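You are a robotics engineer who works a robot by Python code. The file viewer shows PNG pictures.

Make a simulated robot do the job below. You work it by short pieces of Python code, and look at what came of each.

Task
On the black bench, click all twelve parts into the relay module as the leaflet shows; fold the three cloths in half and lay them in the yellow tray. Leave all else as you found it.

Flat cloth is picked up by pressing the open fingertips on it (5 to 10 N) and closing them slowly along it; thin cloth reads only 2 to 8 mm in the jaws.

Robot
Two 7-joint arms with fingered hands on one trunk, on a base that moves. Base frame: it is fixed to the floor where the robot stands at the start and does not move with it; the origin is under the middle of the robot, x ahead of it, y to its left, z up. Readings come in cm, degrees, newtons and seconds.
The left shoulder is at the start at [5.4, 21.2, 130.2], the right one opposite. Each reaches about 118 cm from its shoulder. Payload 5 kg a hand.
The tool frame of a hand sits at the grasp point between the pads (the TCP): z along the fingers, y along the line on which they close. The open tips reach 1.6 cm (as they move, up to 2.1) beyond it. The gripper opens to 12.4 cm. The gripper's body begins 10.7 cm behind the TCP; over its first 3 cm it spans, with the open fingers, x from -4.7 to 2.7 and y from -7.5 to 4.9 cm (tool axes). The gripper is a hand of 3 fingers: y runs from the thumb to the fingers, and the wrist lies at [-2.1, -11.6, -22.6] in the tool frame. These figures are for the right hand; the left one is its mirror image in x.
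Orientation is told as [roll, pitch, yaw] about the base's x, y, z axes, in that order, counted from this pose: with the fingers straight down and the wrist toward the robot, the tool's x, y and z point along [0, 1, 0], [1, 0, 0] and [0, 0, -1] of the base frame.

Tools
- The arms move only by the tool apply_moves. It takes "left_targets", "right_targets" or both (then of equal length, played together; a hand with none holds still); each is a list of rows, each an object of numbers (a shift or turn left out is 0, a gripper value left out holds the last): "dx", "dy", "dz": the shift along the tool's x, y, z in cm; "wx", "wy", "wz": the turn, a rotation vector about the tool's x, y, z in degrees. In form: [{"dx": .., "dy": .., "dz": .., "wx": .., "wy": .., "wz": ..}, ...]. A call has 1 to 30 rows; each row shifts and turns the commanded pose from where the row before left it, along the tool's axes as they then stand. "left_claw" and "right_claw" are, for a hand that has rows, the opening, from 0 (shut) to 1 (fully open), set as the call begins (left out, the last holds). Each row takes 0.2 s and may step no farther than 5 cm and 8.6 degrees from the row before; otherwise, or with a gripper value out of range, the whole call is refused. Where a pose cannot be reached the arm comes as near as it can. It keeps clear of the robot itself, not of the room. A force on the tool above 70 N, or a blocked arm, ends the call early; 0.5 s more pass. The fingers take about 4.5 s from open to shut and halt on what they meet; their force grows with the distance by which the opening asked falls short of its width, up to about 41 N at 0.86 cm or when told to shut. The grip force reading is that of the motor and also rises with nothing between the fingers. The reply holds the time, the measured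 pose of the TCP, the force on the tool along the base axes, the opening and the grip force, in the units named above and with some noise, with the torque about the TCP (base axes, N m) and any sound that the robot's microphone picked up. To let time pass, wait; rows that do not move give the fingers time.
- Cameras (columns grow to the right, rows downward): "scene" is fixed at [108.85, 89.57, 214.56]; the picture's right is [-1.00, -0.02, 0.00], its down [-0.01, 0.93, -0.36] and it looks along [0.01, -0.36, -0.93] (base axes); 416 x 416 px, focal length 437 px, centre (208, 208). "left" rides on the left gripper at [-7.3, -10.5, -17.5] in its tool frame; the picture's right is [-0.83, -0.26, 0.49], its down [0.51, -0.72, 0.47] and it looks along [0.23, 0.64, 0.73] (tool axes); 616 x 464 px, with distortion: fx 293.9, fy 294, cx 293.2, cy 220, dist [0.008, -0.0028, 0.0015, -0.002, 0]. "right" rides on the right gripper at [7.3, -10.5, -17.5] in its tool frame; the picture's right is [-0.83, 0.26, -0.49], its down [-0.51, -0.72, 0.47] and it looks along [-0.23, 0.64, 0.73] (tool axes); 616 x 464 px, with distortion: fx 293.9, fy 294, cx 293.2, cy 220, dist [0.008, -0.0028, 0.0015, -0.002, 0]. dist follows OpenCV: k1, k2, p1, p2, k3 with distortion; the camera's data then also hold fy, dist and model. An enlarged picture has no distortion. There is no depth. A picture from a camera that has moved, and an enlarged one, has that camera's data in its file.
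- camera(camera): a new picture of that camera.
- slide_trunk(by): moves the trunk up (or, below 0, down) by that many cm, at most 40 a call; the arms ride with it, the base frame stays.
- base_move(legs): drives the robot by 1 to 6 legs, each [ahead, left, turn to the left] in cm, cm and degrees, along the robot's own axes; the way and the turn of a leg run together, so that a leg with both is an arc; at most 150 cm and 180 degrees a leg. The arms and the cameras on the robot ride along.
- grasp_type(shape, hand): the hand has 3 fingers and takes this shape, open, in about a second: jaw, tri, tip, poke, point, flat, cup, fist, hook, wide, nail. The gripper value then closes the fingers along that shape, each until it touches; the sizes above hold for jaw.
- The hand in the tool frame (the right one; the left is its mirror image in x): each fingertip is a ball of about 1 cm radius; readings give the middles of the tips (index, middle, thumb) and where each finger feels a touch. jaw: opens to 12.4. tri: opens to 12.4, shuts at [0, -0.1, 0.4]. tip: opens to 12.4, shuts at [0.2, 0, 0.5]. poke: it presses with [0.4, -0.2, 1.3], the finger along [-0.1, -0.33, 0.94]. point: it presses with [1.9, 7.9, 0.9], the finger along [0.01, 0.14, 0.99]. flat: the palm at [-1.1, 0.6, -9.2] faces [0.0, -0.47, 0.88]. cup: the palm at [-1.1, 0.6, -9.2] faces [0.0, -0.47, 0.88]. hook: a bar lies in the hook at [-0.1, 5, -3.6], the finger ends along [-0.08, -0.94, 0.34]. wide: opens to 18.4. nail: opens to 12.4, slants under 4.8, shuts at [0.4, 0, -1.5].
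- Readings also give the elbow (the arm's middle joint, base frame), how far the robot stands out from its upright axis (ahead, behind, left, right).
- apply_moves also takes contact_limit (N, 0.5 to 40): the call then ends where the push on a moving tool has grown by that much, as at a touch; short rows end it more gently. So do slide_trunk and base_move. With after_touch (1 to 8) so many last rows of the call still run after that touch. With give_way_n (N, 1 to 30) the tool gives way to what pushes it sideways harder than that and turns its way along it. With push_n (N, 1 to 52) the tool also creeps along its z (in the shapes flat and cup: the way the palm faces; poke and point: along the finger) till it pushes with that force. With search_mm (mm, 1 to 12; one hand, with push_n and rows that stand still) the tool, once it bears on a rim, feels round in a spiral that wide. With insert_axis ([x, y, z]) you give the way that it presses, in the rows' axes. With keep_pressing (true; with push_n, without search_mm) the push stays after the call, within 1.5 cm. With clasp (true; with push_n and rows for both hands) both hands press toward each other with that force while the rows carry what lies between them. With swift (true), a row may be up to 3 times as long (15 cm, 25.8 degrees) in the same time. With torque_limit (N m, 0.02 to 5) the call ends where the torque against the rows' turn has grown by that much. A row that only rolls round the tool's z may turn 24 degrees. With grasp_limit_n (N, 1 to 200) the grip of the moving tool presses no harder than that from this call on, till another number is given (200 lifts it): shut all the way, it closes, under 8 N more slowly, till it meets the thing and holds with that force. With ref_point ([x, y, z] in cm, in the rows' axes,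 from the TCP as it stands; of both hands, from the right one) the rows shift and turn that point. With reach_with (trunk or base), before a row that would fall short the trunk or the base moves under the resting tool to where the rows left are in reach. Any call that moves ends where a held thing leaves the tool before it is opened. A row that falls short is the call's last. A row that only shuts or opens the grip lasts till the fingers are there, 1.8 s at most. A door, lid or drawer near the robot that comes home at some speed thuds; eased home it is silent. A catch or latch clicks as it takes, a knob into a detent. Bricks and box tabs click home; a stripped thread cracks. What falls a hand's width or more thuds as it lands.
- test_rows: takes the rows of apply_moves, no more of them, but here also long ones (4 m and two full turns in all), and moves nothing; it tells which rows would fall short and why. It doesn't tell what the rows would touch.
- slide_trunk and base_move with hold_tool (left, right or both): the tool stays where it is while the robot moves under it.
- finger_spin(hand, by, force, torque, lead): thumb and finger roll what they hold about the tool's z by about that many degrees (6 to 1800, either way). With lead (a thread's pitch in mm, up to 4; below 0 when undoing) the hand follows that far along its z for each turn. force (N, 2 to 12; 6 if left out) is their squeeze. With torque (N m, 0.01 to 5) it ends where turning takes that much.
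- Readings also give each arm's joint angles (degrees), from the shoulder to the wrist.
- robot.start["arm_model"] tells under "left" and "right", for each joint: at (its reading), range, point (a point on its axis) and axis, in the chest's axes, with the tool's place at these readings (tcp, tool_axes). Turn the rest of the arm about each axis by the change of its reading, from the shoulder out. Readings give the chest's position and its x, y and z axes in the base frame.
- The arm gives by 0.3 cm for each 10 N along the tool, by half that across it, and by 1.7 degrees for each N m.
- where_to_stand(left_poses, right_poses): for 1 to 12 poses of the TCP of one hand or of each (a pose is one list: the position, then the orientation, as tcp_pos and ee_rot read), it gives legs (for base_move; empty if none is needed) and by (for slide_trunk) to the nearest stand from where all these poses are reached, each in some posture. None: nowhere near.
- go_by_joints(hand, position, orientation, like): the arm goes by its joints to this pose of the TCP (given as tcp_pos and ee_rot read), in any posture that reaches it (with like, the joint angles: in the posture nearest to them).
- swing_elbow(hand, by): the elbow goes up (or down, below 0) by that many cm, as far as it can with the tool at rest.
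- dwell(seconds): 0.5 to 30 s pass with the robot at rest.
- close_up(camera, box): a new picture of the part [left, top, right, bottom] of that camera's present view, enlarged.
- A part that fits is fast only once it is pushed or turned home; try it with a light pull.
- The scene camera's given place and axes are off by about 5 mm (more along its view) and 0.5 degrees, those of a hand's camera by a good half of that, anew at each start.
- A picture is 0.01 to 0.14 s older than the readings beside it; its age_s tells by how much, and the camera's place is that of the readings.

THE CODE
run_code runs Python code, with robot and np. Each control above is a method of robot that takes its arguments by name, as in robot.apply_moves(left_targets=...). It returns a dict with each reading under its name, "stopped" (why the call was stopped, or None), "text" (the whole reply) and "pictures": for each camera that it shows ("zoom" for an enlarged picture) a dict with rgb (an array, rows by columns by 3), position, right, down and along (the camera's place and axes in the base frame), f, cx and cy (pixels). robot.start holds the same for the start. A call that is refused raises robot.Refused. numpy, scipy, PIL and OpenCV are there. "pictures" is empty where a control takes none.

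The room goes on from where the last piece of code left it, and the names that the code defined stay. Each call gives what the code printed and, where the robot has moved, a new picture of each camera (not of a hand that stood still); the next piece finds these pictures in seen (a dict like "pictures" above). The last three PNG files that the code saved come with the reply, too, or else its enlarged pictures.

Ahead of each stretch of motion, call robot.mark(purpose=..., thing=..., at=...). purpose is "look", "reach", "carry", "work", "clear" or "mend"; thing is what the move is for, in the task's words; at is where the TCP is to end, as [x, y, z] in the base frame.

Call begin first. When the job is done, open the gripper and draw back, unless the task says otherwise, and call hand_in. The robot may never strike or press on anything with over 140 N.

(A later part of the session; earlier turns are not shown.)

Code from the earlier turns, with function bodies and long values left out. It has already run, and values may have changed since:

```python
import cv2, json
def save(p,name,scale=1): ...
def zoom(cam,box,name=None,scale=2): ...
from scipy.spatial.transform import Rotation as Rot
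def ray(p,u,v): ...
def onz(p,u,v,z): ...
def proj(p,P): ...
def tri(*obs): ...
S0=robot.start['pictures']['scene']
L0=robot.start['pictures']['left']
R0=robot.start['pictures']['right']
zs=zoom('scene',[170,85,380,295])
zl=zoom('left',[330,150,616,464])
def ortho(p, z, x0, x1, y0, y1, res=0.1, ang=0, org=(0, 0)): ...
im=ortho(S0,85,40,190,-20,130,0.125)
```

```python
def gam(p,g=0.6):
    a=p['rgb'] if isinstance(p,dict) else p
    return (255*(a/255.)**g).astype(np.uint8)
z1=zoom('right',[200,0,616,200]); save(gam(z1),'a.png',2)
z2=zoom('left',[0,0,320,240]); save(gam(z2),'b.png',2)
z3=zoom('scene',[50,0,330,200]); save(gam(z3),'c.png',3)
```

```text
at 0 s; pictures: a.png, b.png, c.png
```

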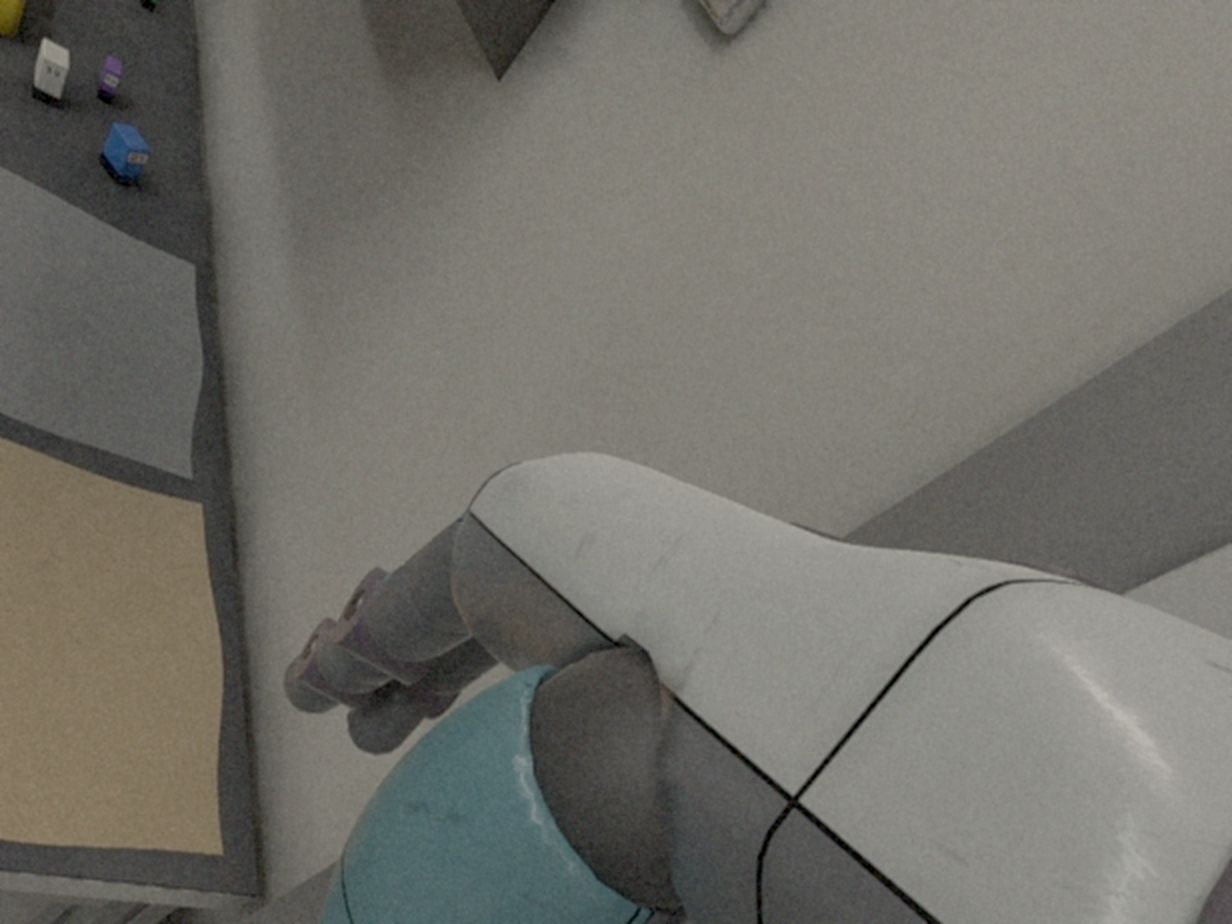

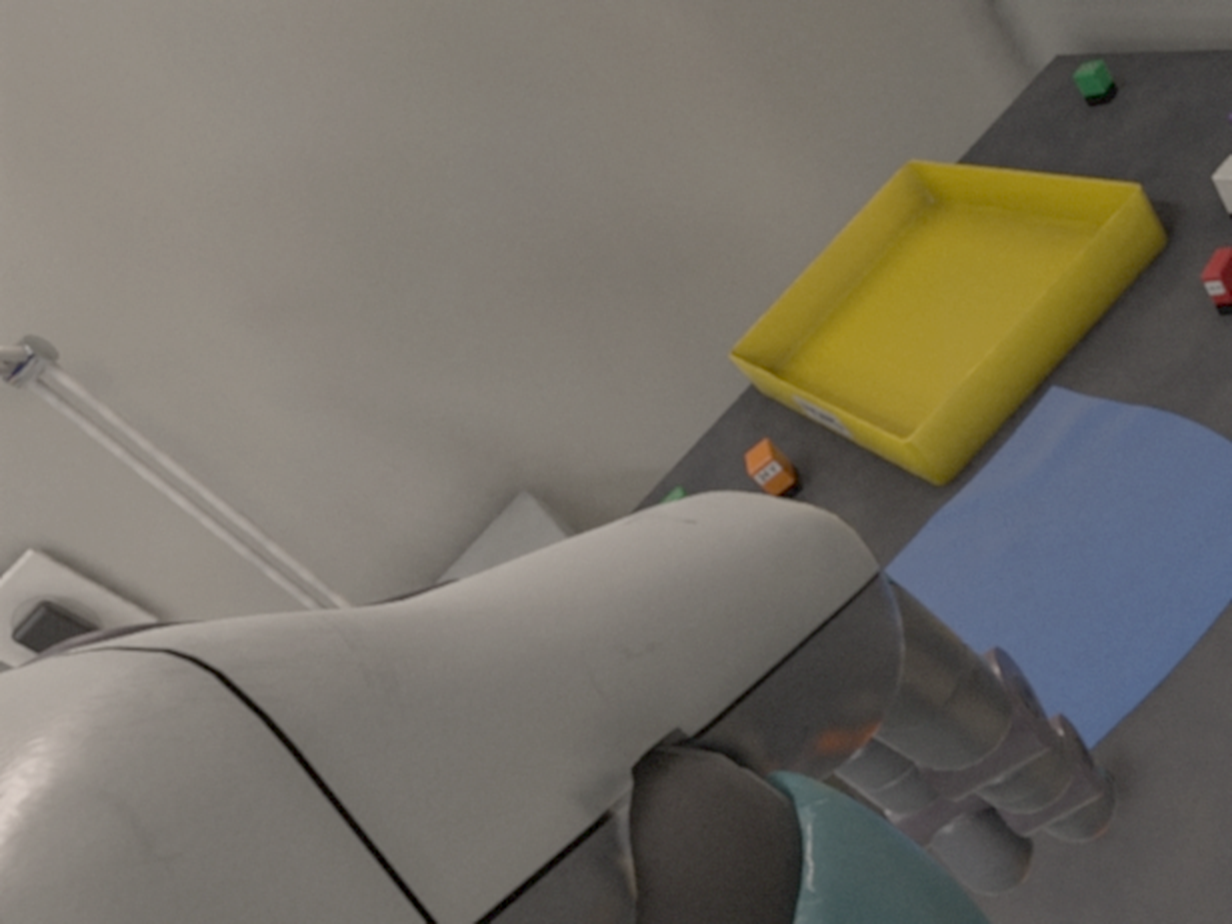

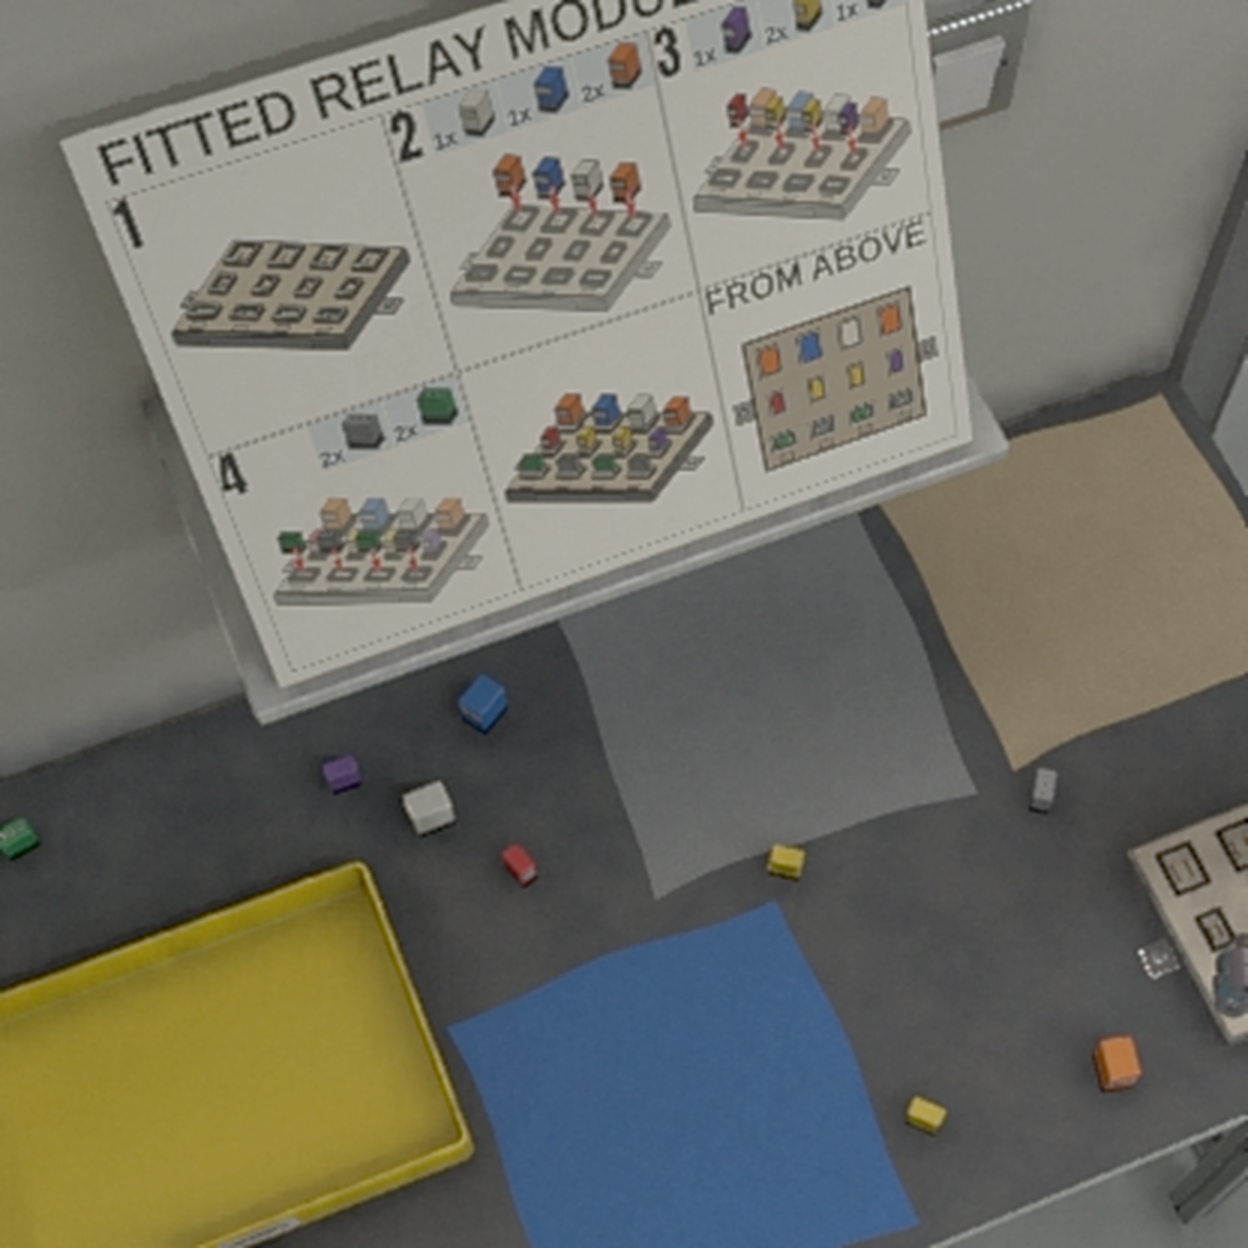

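```python
ANG=23.2; ORG=np.array([72.87,-7.82])
cA,sA=np.cos(np.radians(ANG)),np.sin(np.radians(ANG))
def B(P):
    P=np.array(P,float); d=P[...,:2]-ORG
    out=P.copy(); out[...,0]=d[...,0]*cA+d[...,1]*sA; out[...,1]=-d[...,0]*sA+d[...,1]*cA; return out
def W(Q):
    Q=np.array(Q,float); out=Q.copy()
    out[...,0]=ORG[0]+Q[...,0]*cA-Q[...,1]*sA; out[...,1]=ORG[1]+Q[...,0]*sA+Q[...,1]*cA; return out
X,e=tri((z1,730/2,38/2),(z3,1008/3,110/3)); print('switch corner',B(X),e)
o1,d1=ray(z3,1008/3,447/3); o2,d2=ray(z3,975/3,385/3); n=np.cross(d1,d2)
o,d=ray(z1,500/2,79/2); t=n@(o1-o)/(n@d); X=o+t*d; print('shelf wall corner',B(X))
for z in (105,108,110,112,115):
    print(z,B(onz(z3,1008/3,447/3,z)),B(onz(z3,262/3,722/3,z)),B(onz(z3,145/3,405/3,z)), B(o+d*(z-o[2])/d[2]))
# counter
X,e=tri((z2,525/2,491/2),(S0,80/3,1145/3)); print('counter corner',B(X),e)
zc=X[2]
for uv in [(745,868),(912,1248)]: print(B(onz(S0,uv[0]/3,uv[1]/3,zc)))
# tray
zt=zoom('scene',[0,140,210,350])
for a,b in [((145,457),(910,162)),((651,267),(1141,185)),((771,574),(906,438)),((236,781),(732,355))]:
    X,e=tri((zt,a[0]/2.5,a[1]/2.5),(z2,b[0]/2,b[1]/2)); print('tray',B(X),e)
print('robot',B([0,0,0]))
```

```text
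switch corner [ 19.68  -1.14 120.32] [0.47285328237883206, 0.47285328237883745]
shelf wall corner [ 27.66   1.07 114.04]
105 [ 23.97  12.84 105.  ] [ 76.    13.48 105.  ] [ 76.03 -12.13 105.  ] [ 69.66 -19.75 105.  ]
108 [ 25.27  14.55 108.  ] [ 75.88  15.17 108.  ] [ 75.91  -9.73 108.  ] [ 55.72 -12.85 108.  ]
110 [ 26.13  15.69 110.  ] [ 75.79  16.3  110.  ] [ 75.82  -8.14 110.  ] [ 46.44  -8.24 110.  ]
112 [ 27.    16.83 112.  ] [ 75.71  17.43 112.  ] [ 75.74  -6.54 112.  ] [ 37.15  -3.63 112.  ]
115 [ 28.3   18.54 115.  ] [ 75.59  19.13 115.  ] [ 75.61  -4.15 115.  ] [ 23.21   3.28 115.  ]
counter corner [116.65  59.31  89.32] [0.670475434001307, 0.6704754340012766]
[52.1  58.63 89.32]
[52.21 94.09 89.32]
tray [106.33  17.97  87.97] [0.5049975529519012, 0.5049975529519014]
tray [73.64 17.77 88.2 ] [0.40925971429679786, 0.4092597142968013]
tray [73.31 39.54 88.6 ] [0.4252556147402295, 0.42525561474019064]
tray [106.17  39.48  88.08] [0.6803145635626201, 0.6803145635626231]
robot [-63.9   35.89   0.  ]
at 0 s; pictures: 016_zoom.png
```

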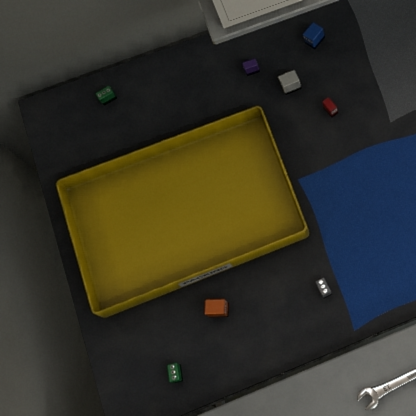

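```python
parts0=dict(orA=(301,238),orB=(109,295),blue=(158,157),white=(146,181),purple=(126,173),red=(166,193),yeA=(226,193),yeB=(258,250),gyA=(284,177),gyB=(163,284),gnA=(53,188),gnB=(87,328))
def orthoB(p,z,uc,vc,half,res):
    # bench axes: columns = -u, rows = +v (as seen from the front of the bench)
    n=int(2*half/res); a=(np.arange(n)-n/2+0.5)*res
    U,V=np.meshgrid(uc-a,vc+a)
    P=W(np.stack([U,V,np.full_like(U,z)],-1).reshape(-1,3))
    q=(proj(p,P)-0.5).reshape(U.shape+(2,)).astype(np.float32)
    return cv2.remap(p['rgb'],q[...,0],q[...,1],cv2.INTER_CUBIC,borderValue=(255,0,255))
tiles=[];ZP={}
for n,(u,v) in parts0.items():
    z=zoom('scene',[u-20,v-20,u+20,v+20]); ZP[n]=z
    c=B(onz(S0,u,v,87)); 
    t=gam(orthoB(z,87,c[0],c[1],4,0.025),0.55).copy()
    cv2.putText(t,'%s %.1f %.1f'%(n,c[0],c[1]),(3,15),0,0.55,(255,255,0),1); tiles.append(t)
print(z['f'],z['cx'],z['cy'])
save(np.vstack([np.hstack(tiles[i*4:i*4+4]) for i in range(3)]),'a.png')
```

```text
4546.7 1466.4 -1040.0
at 0 s; pictures: a.png
```

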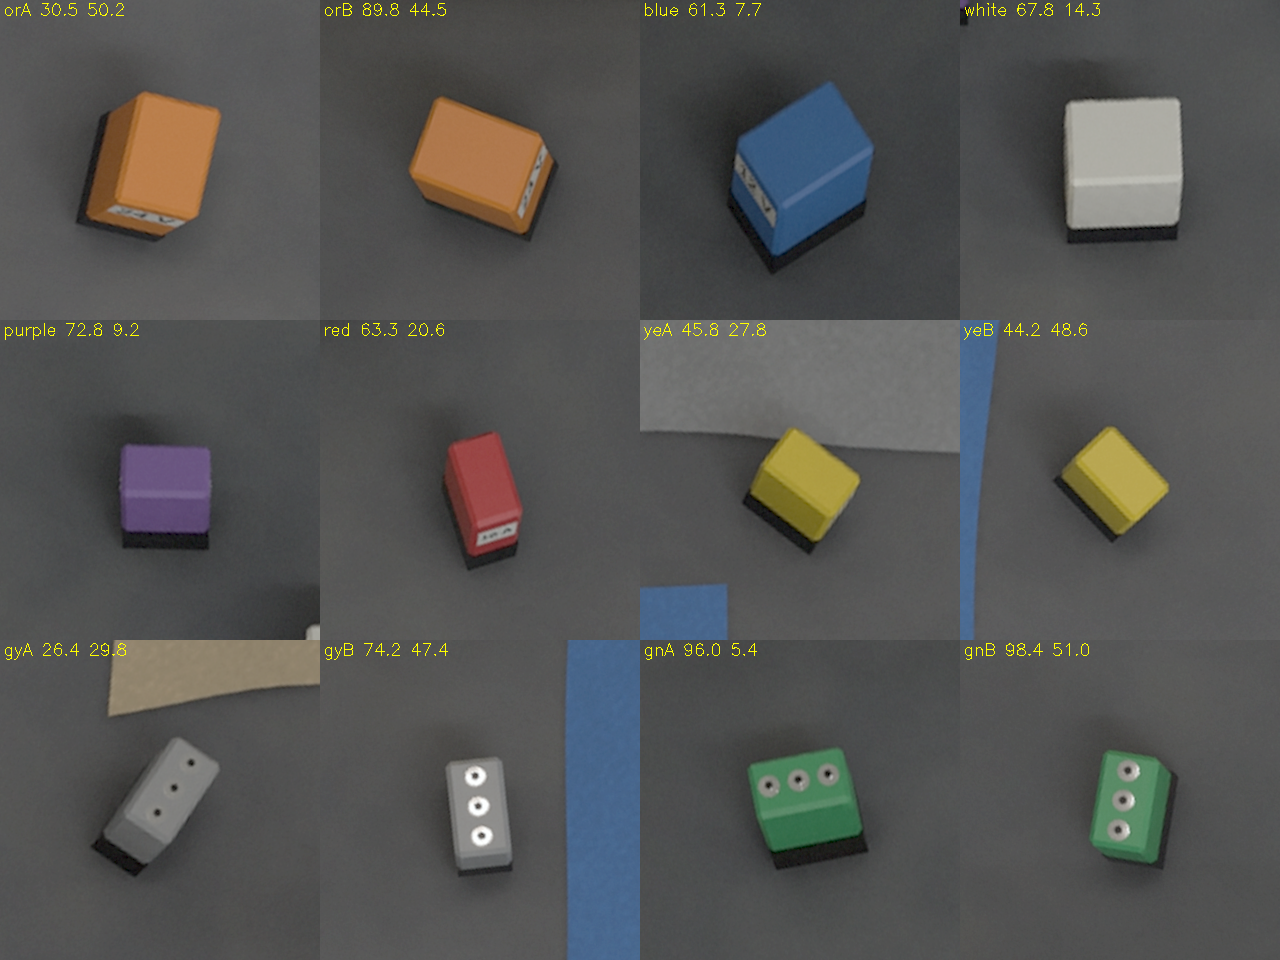

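```python
za=zoom('left',[400,195,540,300]); save(gam(za,0.7),'a.png',2)
zb=zoom('left',[476,320,616,425]); save(gam(zb,0.7),'b.png',2)
zc_=zoom('scene',[298,163,378,243]); save(gam(orthoB(zc_,86.5,11,43,13,0.025),0.7),'c.png')
```

```text
at 0 s; pictures: a.png, b.png, c.png
```

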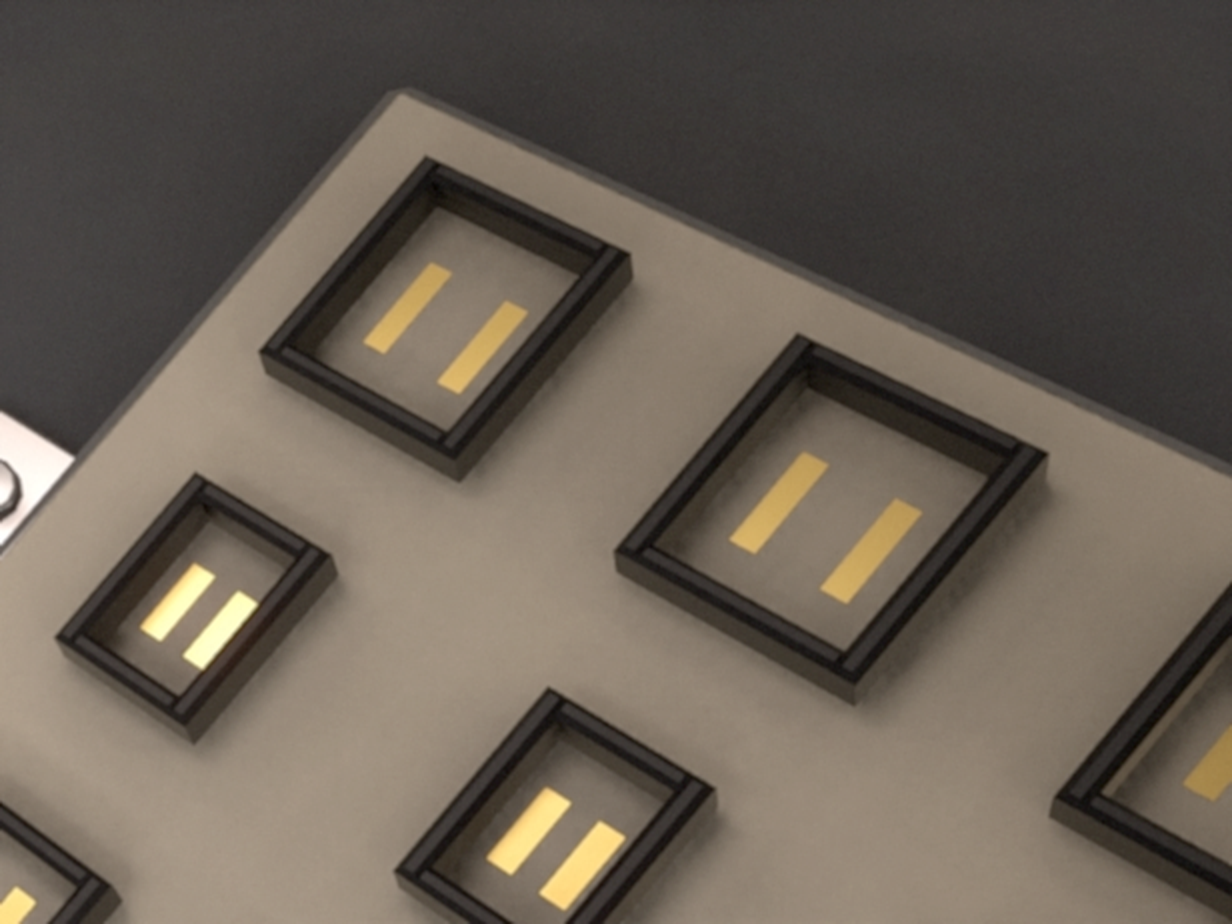

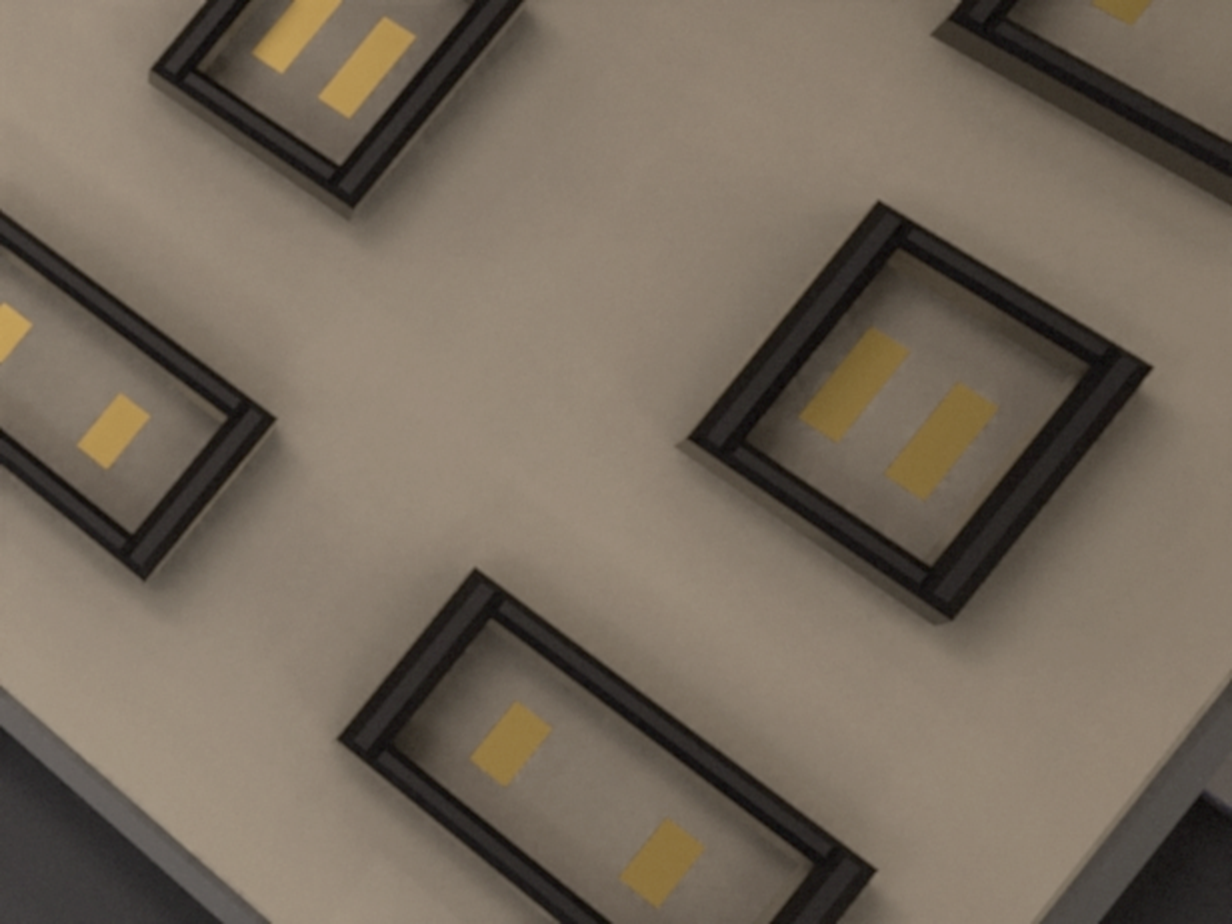

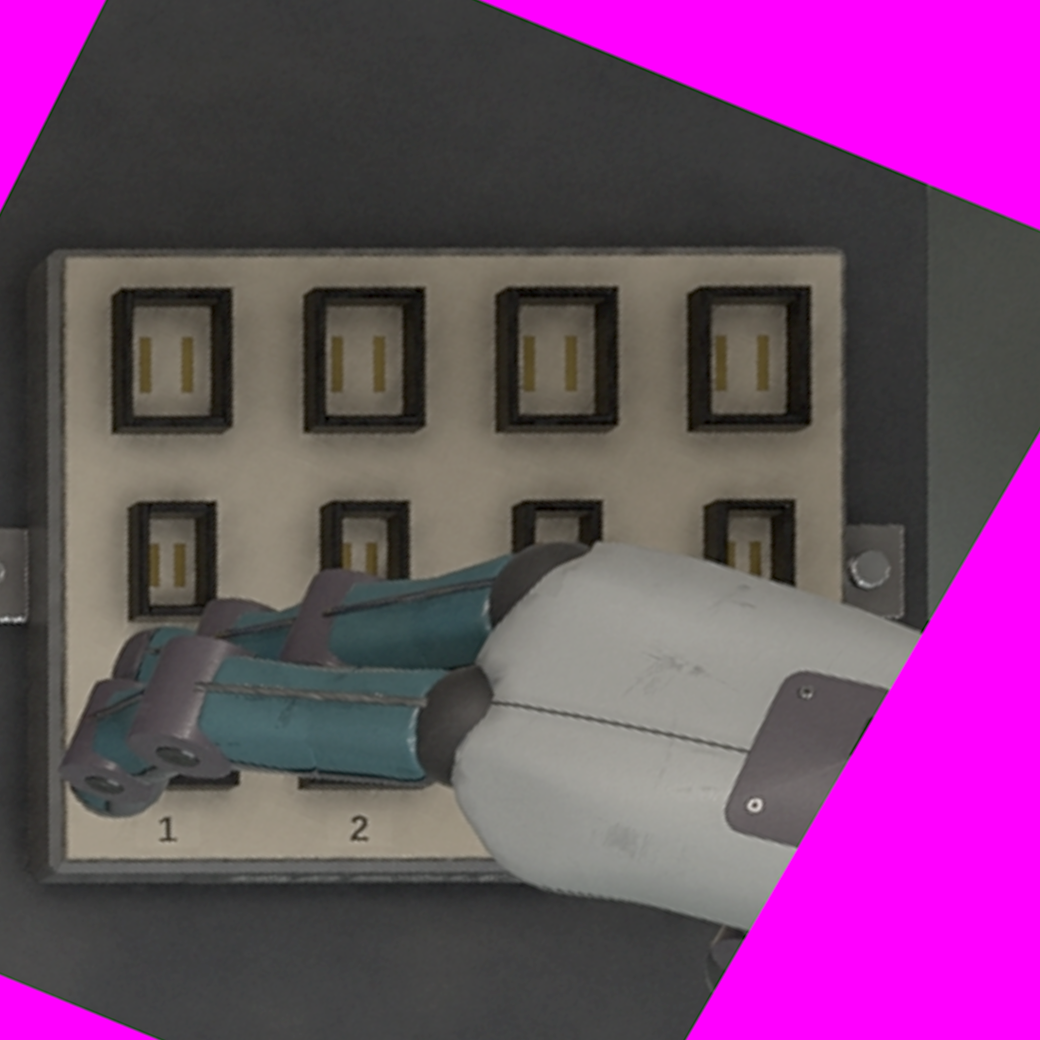

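```python
def P6(u,v,z,psi,roll=0,pitch=0):
    p=W([u,v,z]); y=(psi+ANG+180)%360-180
    return [float(p[0]),float(p[1]),float(p[2]),roll,pitch,float(y)]
def ask(L=None,R=None):
    kw={}
    if L: kw['left_poses']=L
    if R: kw['right_poses']=R
    r=robot.where_to_stand(**kw); return r
r=ask([P6(96,5.4,87.5,-79)]); print(r)
r=ask([P6(96,5.4,87.5,-79),P6(98.4,51,87.5,-9.5),P6(4,48,89,-90),P6(4,38,89,180),P6(61.3,7.7,88,-61)]); print(r['text'])
r=ask([P6(101,29,90,-90)],[P6(79,29,90,-90)]); print(r['text'])
r=ask([P6(11,44,90,-90)]); print(r['text'])
```

```text
{'stopped': None, 'text': 'legs: [[97.5, 45.0, 0.0]]\nby: -20.0', 'legs': [[97.5, 45.0, 0.0]], 'by': -20.0, 'pictures': {}}
legs: [[67.5, 75.0, 0.0], [0.0, 0.0, -30.0]]
by: -30.0
legs: [[97.5, 45.0, 0.0]]
by: -20.0
legs: []
by: 0.0
at 0 s; pictures: scene
```

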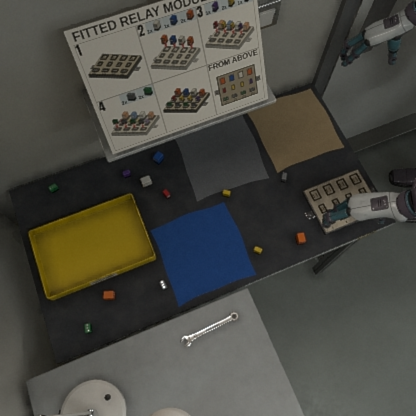

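```python
AM=robot.start['arm_model']
R_HOME=np.array([[0,1,0],[1,0,0],[0,0,-1.]]).T
def Rof(rpy): return Rot.from_euler('xyz',rpy,degrees=True).as_matrix()@R_HOME
def rpy_of(R): return Rot.from_matrix(R@R_HOME.T).as_euler('xyz',degrees=True)
def rod(a,t):
    K=np.array([[0,-a[2],a[1]],[a[2],0,-a[0]],[-a[1],a[0],0]]); return np.eye(3)+np.sin(t)*K+(1-np.cos(t))*K@K
_AM={h:dict(at=np.array(m['at']),pt=np.array(m['point']),ax=np.array(m['axis'])/np.linalg.norm(m['axis'],axis=1)[:,None],tcp=np.array(m['tcp']),R=np.array(m['tool_axes']).T,rg=np.array(m['range'])) for h,m in AM.items()}
def fk(h,q,chest=None,full=False):
    m=_AM[h]; R=np.eye(3); t=np.zeros(3); pts=[];axs=[]
    dq=np.radians(np.array(q)-m['at'])
    for i in range(7):
        pts.append(R@m['pt'][i]+t); axs.append(R@m['ax'][i])
        Ri=rod(m['ax'][i],dq[i]); ti=m['pt'][i]-Ri@m['pt'][i]
        t=R@ti+t; R=R@Ri
    p=R@m['tcp']+t; Rt=R@m['R']; pts=np.array(pts); axs=np.array(axs)
    if chest is not None:
        cp,cR=chest; p=cR@p+cp; Rt=cR@Rt; pts=pts@cR.T+cp; axs=axs@cR.T
    return (p,Rt,pts,axs) if full else (p,Rt,pts)
def chest_of(r): return np.array(r['chest position'],float),np.array(r['chest axes'],float).T
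def ik(h,p,R,chest,q0,it=120,pref=None):
    m=_AM[h]; q=np.array(q0,float); lo,hi=m['rg'][:,0]+2,m['rg'][:,1]-2
    for k in range(it):
        pc,Rc,pts,axs=fk(h,q,chest,True)
        e=np.r_[p-pc,30*Rot.from_matrix(R@Rc.T).as_rotvec()]
        J=np.vstack([np.cross(axs,pc-pts).T,30*axs.T])
        w=np.ones(7)
        for rep in range(2):
            Jw=J*w; Ji=Jw.T@np.linalg.inv(Jw@Jw.T+4*np.eye(6))
            g=-((q-(lo+hi)/2)/((hi-lo)/2))**5*0.3 if k<it-15 else np.zeros(7)
            dq=w*(Ji@e+(np.eye(7)-np.linalg.pinv(Jw)@Jw)@g)
            bad=((q<=lo)&(dq<0))|((q>=hi)&(dq>0))
            if not bad.any(): break
            w[bad]=0
        dq=np.degrees(dq); s=np.abs(dq).max()
        if s>12: dq*=12/s
        q=np.clip(q+dq,lo,hi)
    pc,Rc,pts=fk(h,q,chest)
    return q,np.linalg.norm(p-pc),np.degrees(np.linalg.norm(Rot.from_matrix(R@Rc.T).as_rotvec())),pts
c0=chest_of(robot.start)
for h in ('left','right'):
    p,R,pts=fk(h,robot.start[h+'_joint angles'],c0); print(p,rpy_of(R)); print(pts)
def chest_at(u,v,psi,fwd=3.36,z=130.87,pitch=21):
    yaw=psi+ANG; Rz=Rot.from_euler('z',yaw,degrees=True).as_matrix()
    return W([u,v,0])+Rz@np.array([fwd,0,z]), Rz@Rot.from_euler('y',pitch,degrees=True).as_matrix()
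picks=dict(orA=(30.5,50.2,-13),orB=(89.8,44.5,-110),orB2=(89.8,44.5,70),blue=(61.3,7.7,-61),white=(67.8,14.3,-90),purple=(72.8,9.2,-90),red=(63.3,20.6,15),red2=(63.3,20.6,-165),yeA=(45.8,27.8,-127),yeB=(44.2,48.6,-135),yeB2=(44.2,48.6,45),gyA=(26.4,29.8,-35),gyB=(74.2,47.4,6.5),gnA=(96,5.4,-79),gnB=(98.4,51,-9.5),s1=(18,38,180),s4=(4,38,180),s1b=(18,38,0),s4b=(4,38,0),t1=(18,48,-90),t4=(4,48,-90),trayL=(101,29,-90),trayR=(79,29,-90))
def table(ch,names=None):
    for n,(u,v,psi) in picks.items():
        if names and n not in names: continue
        s='%-7s'%n
        for h in ('left','right'):
            x=P6(u,v,88,psi); q,ep,er,pts=ik(h,np.array(x[:3]),Rof(x[3:]),ch,_AM[h]['at'],60)
            s+=' | %s %4.1f %4.1f %s el %s'%(h[0],ep,er,np.round(q).astype(int),np.round(B(pts[3])).astype(int))
        print(s)
table(chest_at(20,90,-75))
```

```text
[ 69.06  50.68 103.71] [-0.08  0.2   0.29]
[[  5.39  12.81 130.15]
 [  5.39  21.19 130.15]
 [  9.86  30.3  120.01]
 [ 23.35  52.08  98.14]
 [ 35.61  53.89 105.84]
 [ 57.56  52.79 126.31]
 [ 60.85  52.79 121.9 ]]
[ 60.35  -0.48 106.  ] [-0.   -0.65  0.15]
[[  5.39 -12.78 130.15]
 [  5.39 -21.15 130.15]
 [ 10.34 -15.59 117.89]
 [ 25.    -1.79  90.89]
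 [ 34.48  -0.97 101.93]
 [ 48.53  -2.65 128.42]
 [ 51.88  -2.64 124.07]]
orA     | l  0.0  0.0 [   8  -21  -37  129  -70 -112   57] el [22 92 87] | r  0.0  0.0 [ 44  41 -51 139  41 -76  10] el [-23  56  96]
orB     | l  0.0  0.0 [ 23  62   2  95  83 -65 -35] el [ 84  97 108] | r 11.9 13.4 [ 81 -21 -82  66  24 -98 115] el [ 30  48 109]
orB2    | l  0.0  0.0 [ 79 -16  67  85 -95 -94  81] el [ 42  49 106] | r  8.5 13.3 [ 91 -21 -83  45 102 -68 -83] el [ 31  45 116]
blue    | l  0.0  0.0 [ 66  21 -36  78  16 -79  42] el [ 66  61 100] | r  0.0  0.0 [ 83   0 -63  57  30 -65  39] el [ 15  39 109]
white   | l  0.0  0.0 [ 62  34 -32  84  41 -69   8] el [ 73  69 101] | r  0.0  0.0 [ 88 -11 -76  50  25 -80  77] el [ 24  41 113]
purple  | l  0.0  0.0 [ 67  29 -29  70  42 -66  -2] el [ 71  64 103] | r  1.4  1.9 [ 96 -21 -90  26  42 -64  75] el [ 32  44 119]
red     | l  0.0  0.0 [  56  -15    8   82  -57 -107   69] el [38 59 94] | r  0.0  0.0 [ 84   1 -64  56  80 -67 -47] el [ 15  38 110]
red2    | l  0.0  0.0 [ 77  40 -53  71  96 -79 -70] el [ 78  66 110] | r  1.6  2.6 [  96  -21  -90   34   56 -109  143] el [ 32  44 119]
yeA     | l  0.0  0.0 [ 59  40 -46 109  57 -68  -3] el [ 76  73 101] | r  0.0  0.0 [  43  -18  -30   95  -45 -112   65] el [22 65 90]
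yeB     | l  0.0  0.0 [ 37  54 -36 135  56 -67  -3] el [ 81  89 102] | r  1.8  5.1 [  17  -21  -44  115  -64 -113   69] el [20 85 86]
yeB2    | l  5.5 17.4 [  13  -21  -14  126  -68 -113   93] el [24 88 86] | r  0.0  0.0 [ 76  26 -75 111  85 -72 -43] el [ -6  39 105]
gyA     | l  0.0  0.0 [  34  -17  -34  107  -46 -109   54] el [30 74 87] | r  0.0  0.0 [ 46  39 -37 122  43 -75  11] el [-22  54  97]
gyB     | l  0.0  0.0 [  34  -11   20  122  -48 -103   38] el [38 75 85] | r  0.0  0.0 [ 81  -5 -80  82  58 -60   1] el [ 19  42 107]
gnA     | l  0.6  0.7 [ 93  22 -11  10  36 -49 -31] el [ 70  53 119] | r 17.2 15.9 [ 93 -21 -84  29  33 -48  73] el [ 31  45 117]
gnB     | l  0.0  0.0 [ 23  40  16 106   9 -96  55] el [74 94 94] | r 11.8  7.6 [ 90 -21 -93  57  54 -44  28] el [ 31  46 115]
s1      | l  0.0  0.0 [ 74  24 -73 109  76 -68 -30] el [ 67  59 104] | r  3.1  9.5 [  20  -21  -10  123  -69 -113   77] el [19 81 86]
s4      | l  0.0  0.0 [ 77   9 -78 102  70 -66 -20] el [ 56  53 104] | r  0.7  1.8 [  25  -21    6  129  -68 -113   60] el [19 78 86]
s1b     | l  4.3 12.7 [  20  -21  -42  109  -61 -113   85] el [24 83 86] | r  0.0  0.0 [ 42  54 -35 126  73 -68 -26] el [-32  57 103]
s4b     | l  6.9 19.9 [  22  -21  -54  101  -53 -113  101] el [23 82 87] | r  0.0  0.0 [ 18  65 -10 126  86 -66 -43] el [-40  66 109]
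t1      | l  0.0  0.0 [  17   -4  -47  134  -24 -100   19] el [36 90 83] | r  4.3  4.0 [  7  -5 -18 142 -28 -98  18] el [ 4 89 83]
t4      | l  0.0  0.0 [ 18 -13 -60 122 -34 -99  27] el [28 88 84] | r  7.8  6.3 [  6   0  12 142   1 -96   4] el [-2 88 83]
trayL   | l  0.0  0.0 [ 56  48 -11  65  63 -67 -29] el [ 81  79 105] | r 19.9 12.7 [ 96 -21 -99  48  42 -67 101] el [ 31  45 118]
trayR   | l  0.0  0.0 [ 45  49 -19  97  52 -67   3] el [ 80  84 102] | r  1.1  1.7 [ 92 -21 -90  52  34 -83  93] el [ 31  45 116]
at 0 s; pictures: none, as the robot has not moved
```

```python
def orthoB2(p,z,uc,vc,half,res):
    n=int(2*half/res); a=(np.arange(n)-n/2+0.5)*res
    U,V=np.meshgrid(uc-a,vc+a)
    P=W(np.stack([U,V,np.full_like(U,z)],-1).reshape(-1,3))
    q=(proj(p,P)-0.5); Z=(P-p['position'])@p['along']; q[Z<1]=-100
    q=np.clip(q,-1000,5000).reshape(U.shape+(2,)).astype(np.float32)
    return cv2.remap(p['rgb'],q[...,0],q[...,1],cv2.INTER_CUBIC,borderValue=(255,0,255))
def grid(im,uc,vc,half,res,step):
    im=im.copy()
    for u in np.arange(np.ceil((uc-half)/step)*step,uc+half,step):
        x=int(round((uc+half-u)/res-0.5)); cv2.line(im,(x,0),(x,8),(255,255,0),1); cv2.putText(im,'%g'%round(u,2),(x+2,18),0,0.4,(255,255,0),1)
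        for v in np.arange(np.ceil((vc-half)/step)*step,vc+half,step):
            y=int(round((v-vc+half)/res-0.5)); cv2.drawMarker(im,(x,y),(255,255,0),0,5,1)
    for v in np.arange(np.ceil((vc-half)/step)*step,vc+half,step):
        y=int(round((v-vc+half)/res-0.5)); cv2.putText(im,'%g'%round(v,2),(2,y-2),0,0.4,(255,255,0),1)
    return im
ims=[grid(gam(orthoB2(p,0,0,70,100,0.3)),0,70,100,0.3,20) for p in (S0,L0)]
save(np.hstack(ims),'a.png')
z4=zoom('scene',[20,346,210,416]); save(gam(z4),'b.png',2.5)
z5=zoom('scene',[346,130,416,240]); save(gam(z5),'c.png',2)
print(proj(S0,L0['position'])*3)
```

```text
[[1268.6   506.27]]
at 0 s; pictures: a.png, b.png, c.png
```

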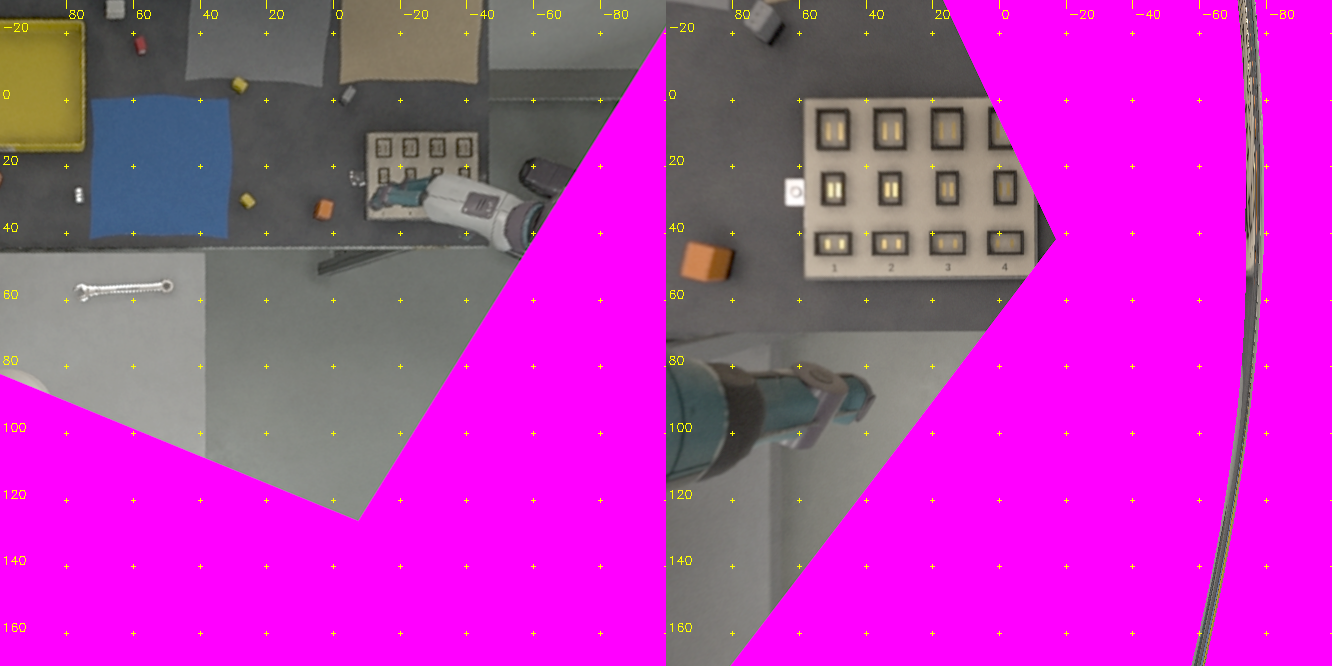

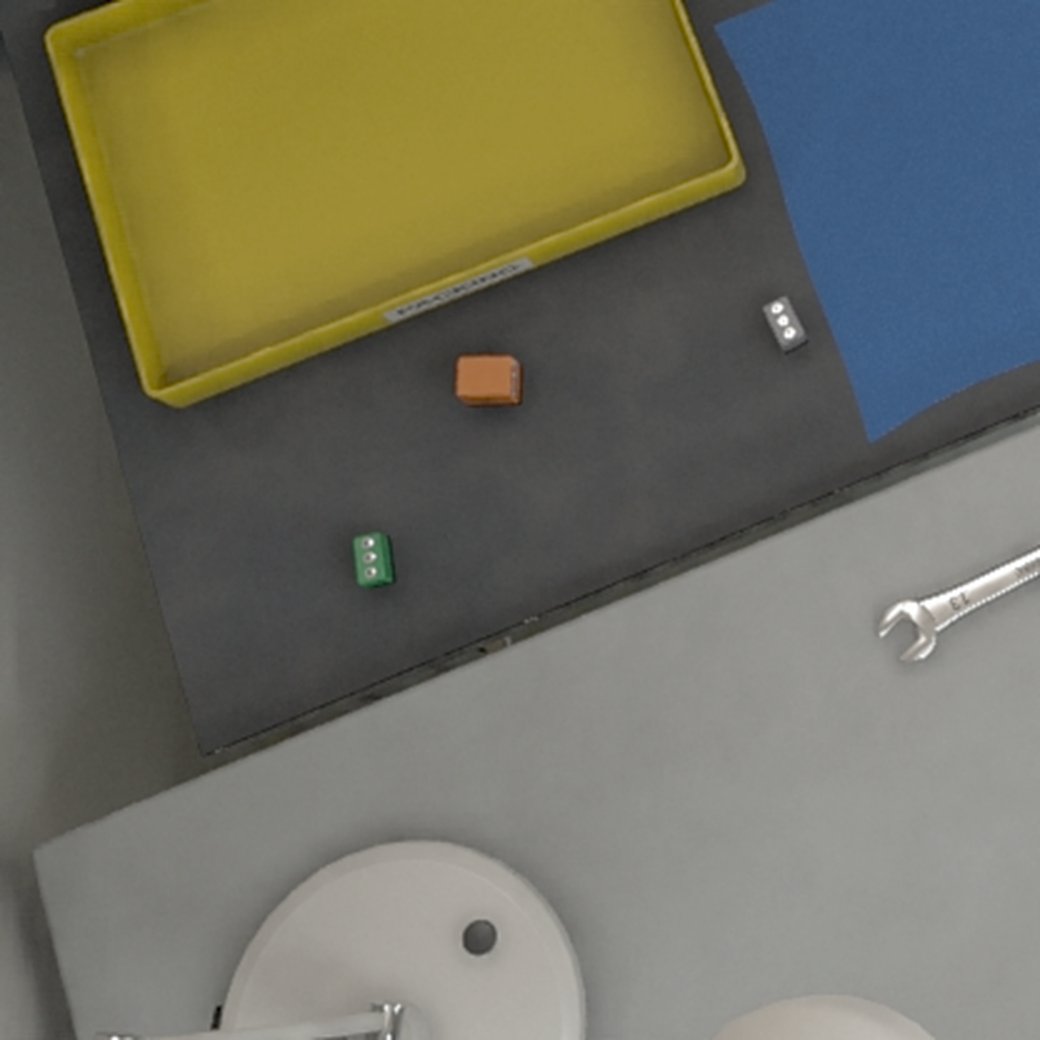

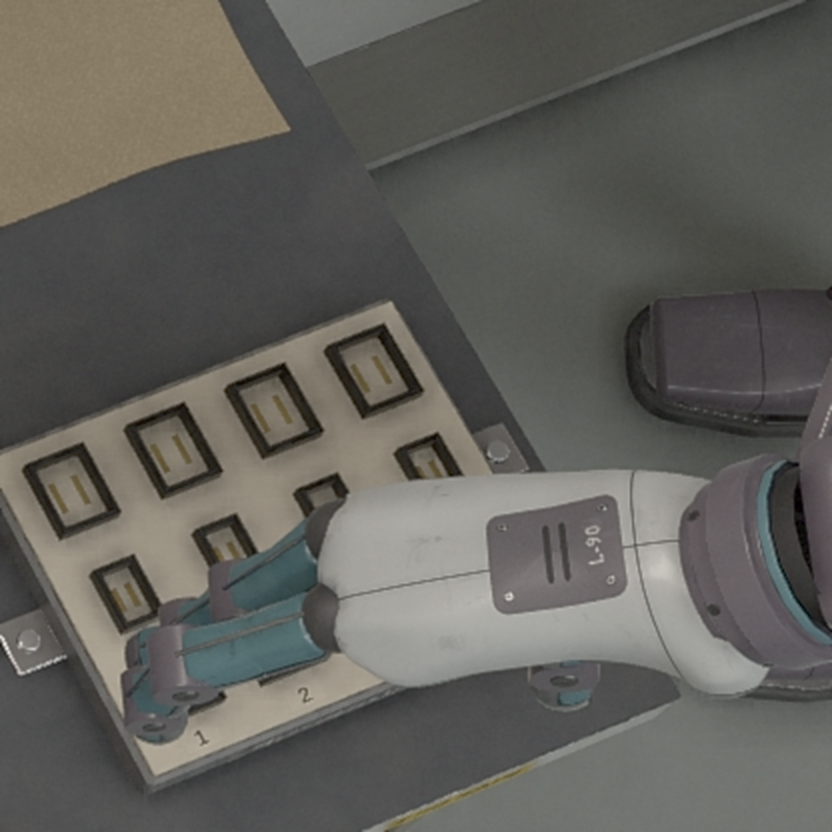

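```python
o1,d1=ray(z4,390/2.5,1022/2.5); o2,d2=ray(z4,110/2.5,1048/2.5); n=np.cross(d1,d2)
o,d=ray(z2,35/2,360/2); t=n@(o1-o)/(n@d); X=o+t*d; print('lamp elbow',B(X))
o,d=ray(z2,335/2,608/2); t=n@(o1-o)/(n@d); X=o+t*d; print('lamp low',B(X))
print('lamp base',B(onz(z4,400/2.5,1025/2.5,92)),B(onz(z4,400/2.5,840/2.5,91)))
for z in (89.3,100,110,120,130,140):
    print(z,B(onz(z4,825/2.5,996/2.5,z)),B(onz(z4,715/2.5,1040/2.5,z)),B(onz(z4,935/2.5,1040/2.5,z)))
print('toe',onz(z5,628/2,360/2,1))
z6=zoom('left',[0,40,160,200]); save(gam(z6),'a.png',2)
```

```text
lamp elbow [102.48  71.01 117.04]
lamp low [98.73 73.25 98.13]
lamp base [101.98  72.74  92.  ] [99.86 64.97 91.  ]
89.3 [83.53 79.18 89.3 ] [89.03 78.98 89.3 ] [79.38 82.94 89.3 ]
100 [ 82.5   78.85 100.  ] [ 87.52  78.67 100.  ] [ 78.7   82.29 100.  ]
110 [ 81.53  78.54 110.  ] [ 86.12  78.38 110.  ] [ 78.06  81.68 110.  ]
120 [ 80.57  78.24 120.  ] [ 84.71  78.09 120.  ] [ 77.43  81.08 120.  ]
130 [ 79.6   77.93 130.  ] [ 83.31  77.8  130.  ] [ 76.8   80.47 130.  ]
140 [ 78.64  77.62 140.  ] [ 81.91  77.51 140.  ] [ 76.16  79.86 140.  ]
toe [ 13.18 -10.75   1.  ]
at 0 s; pictures: a.png
```

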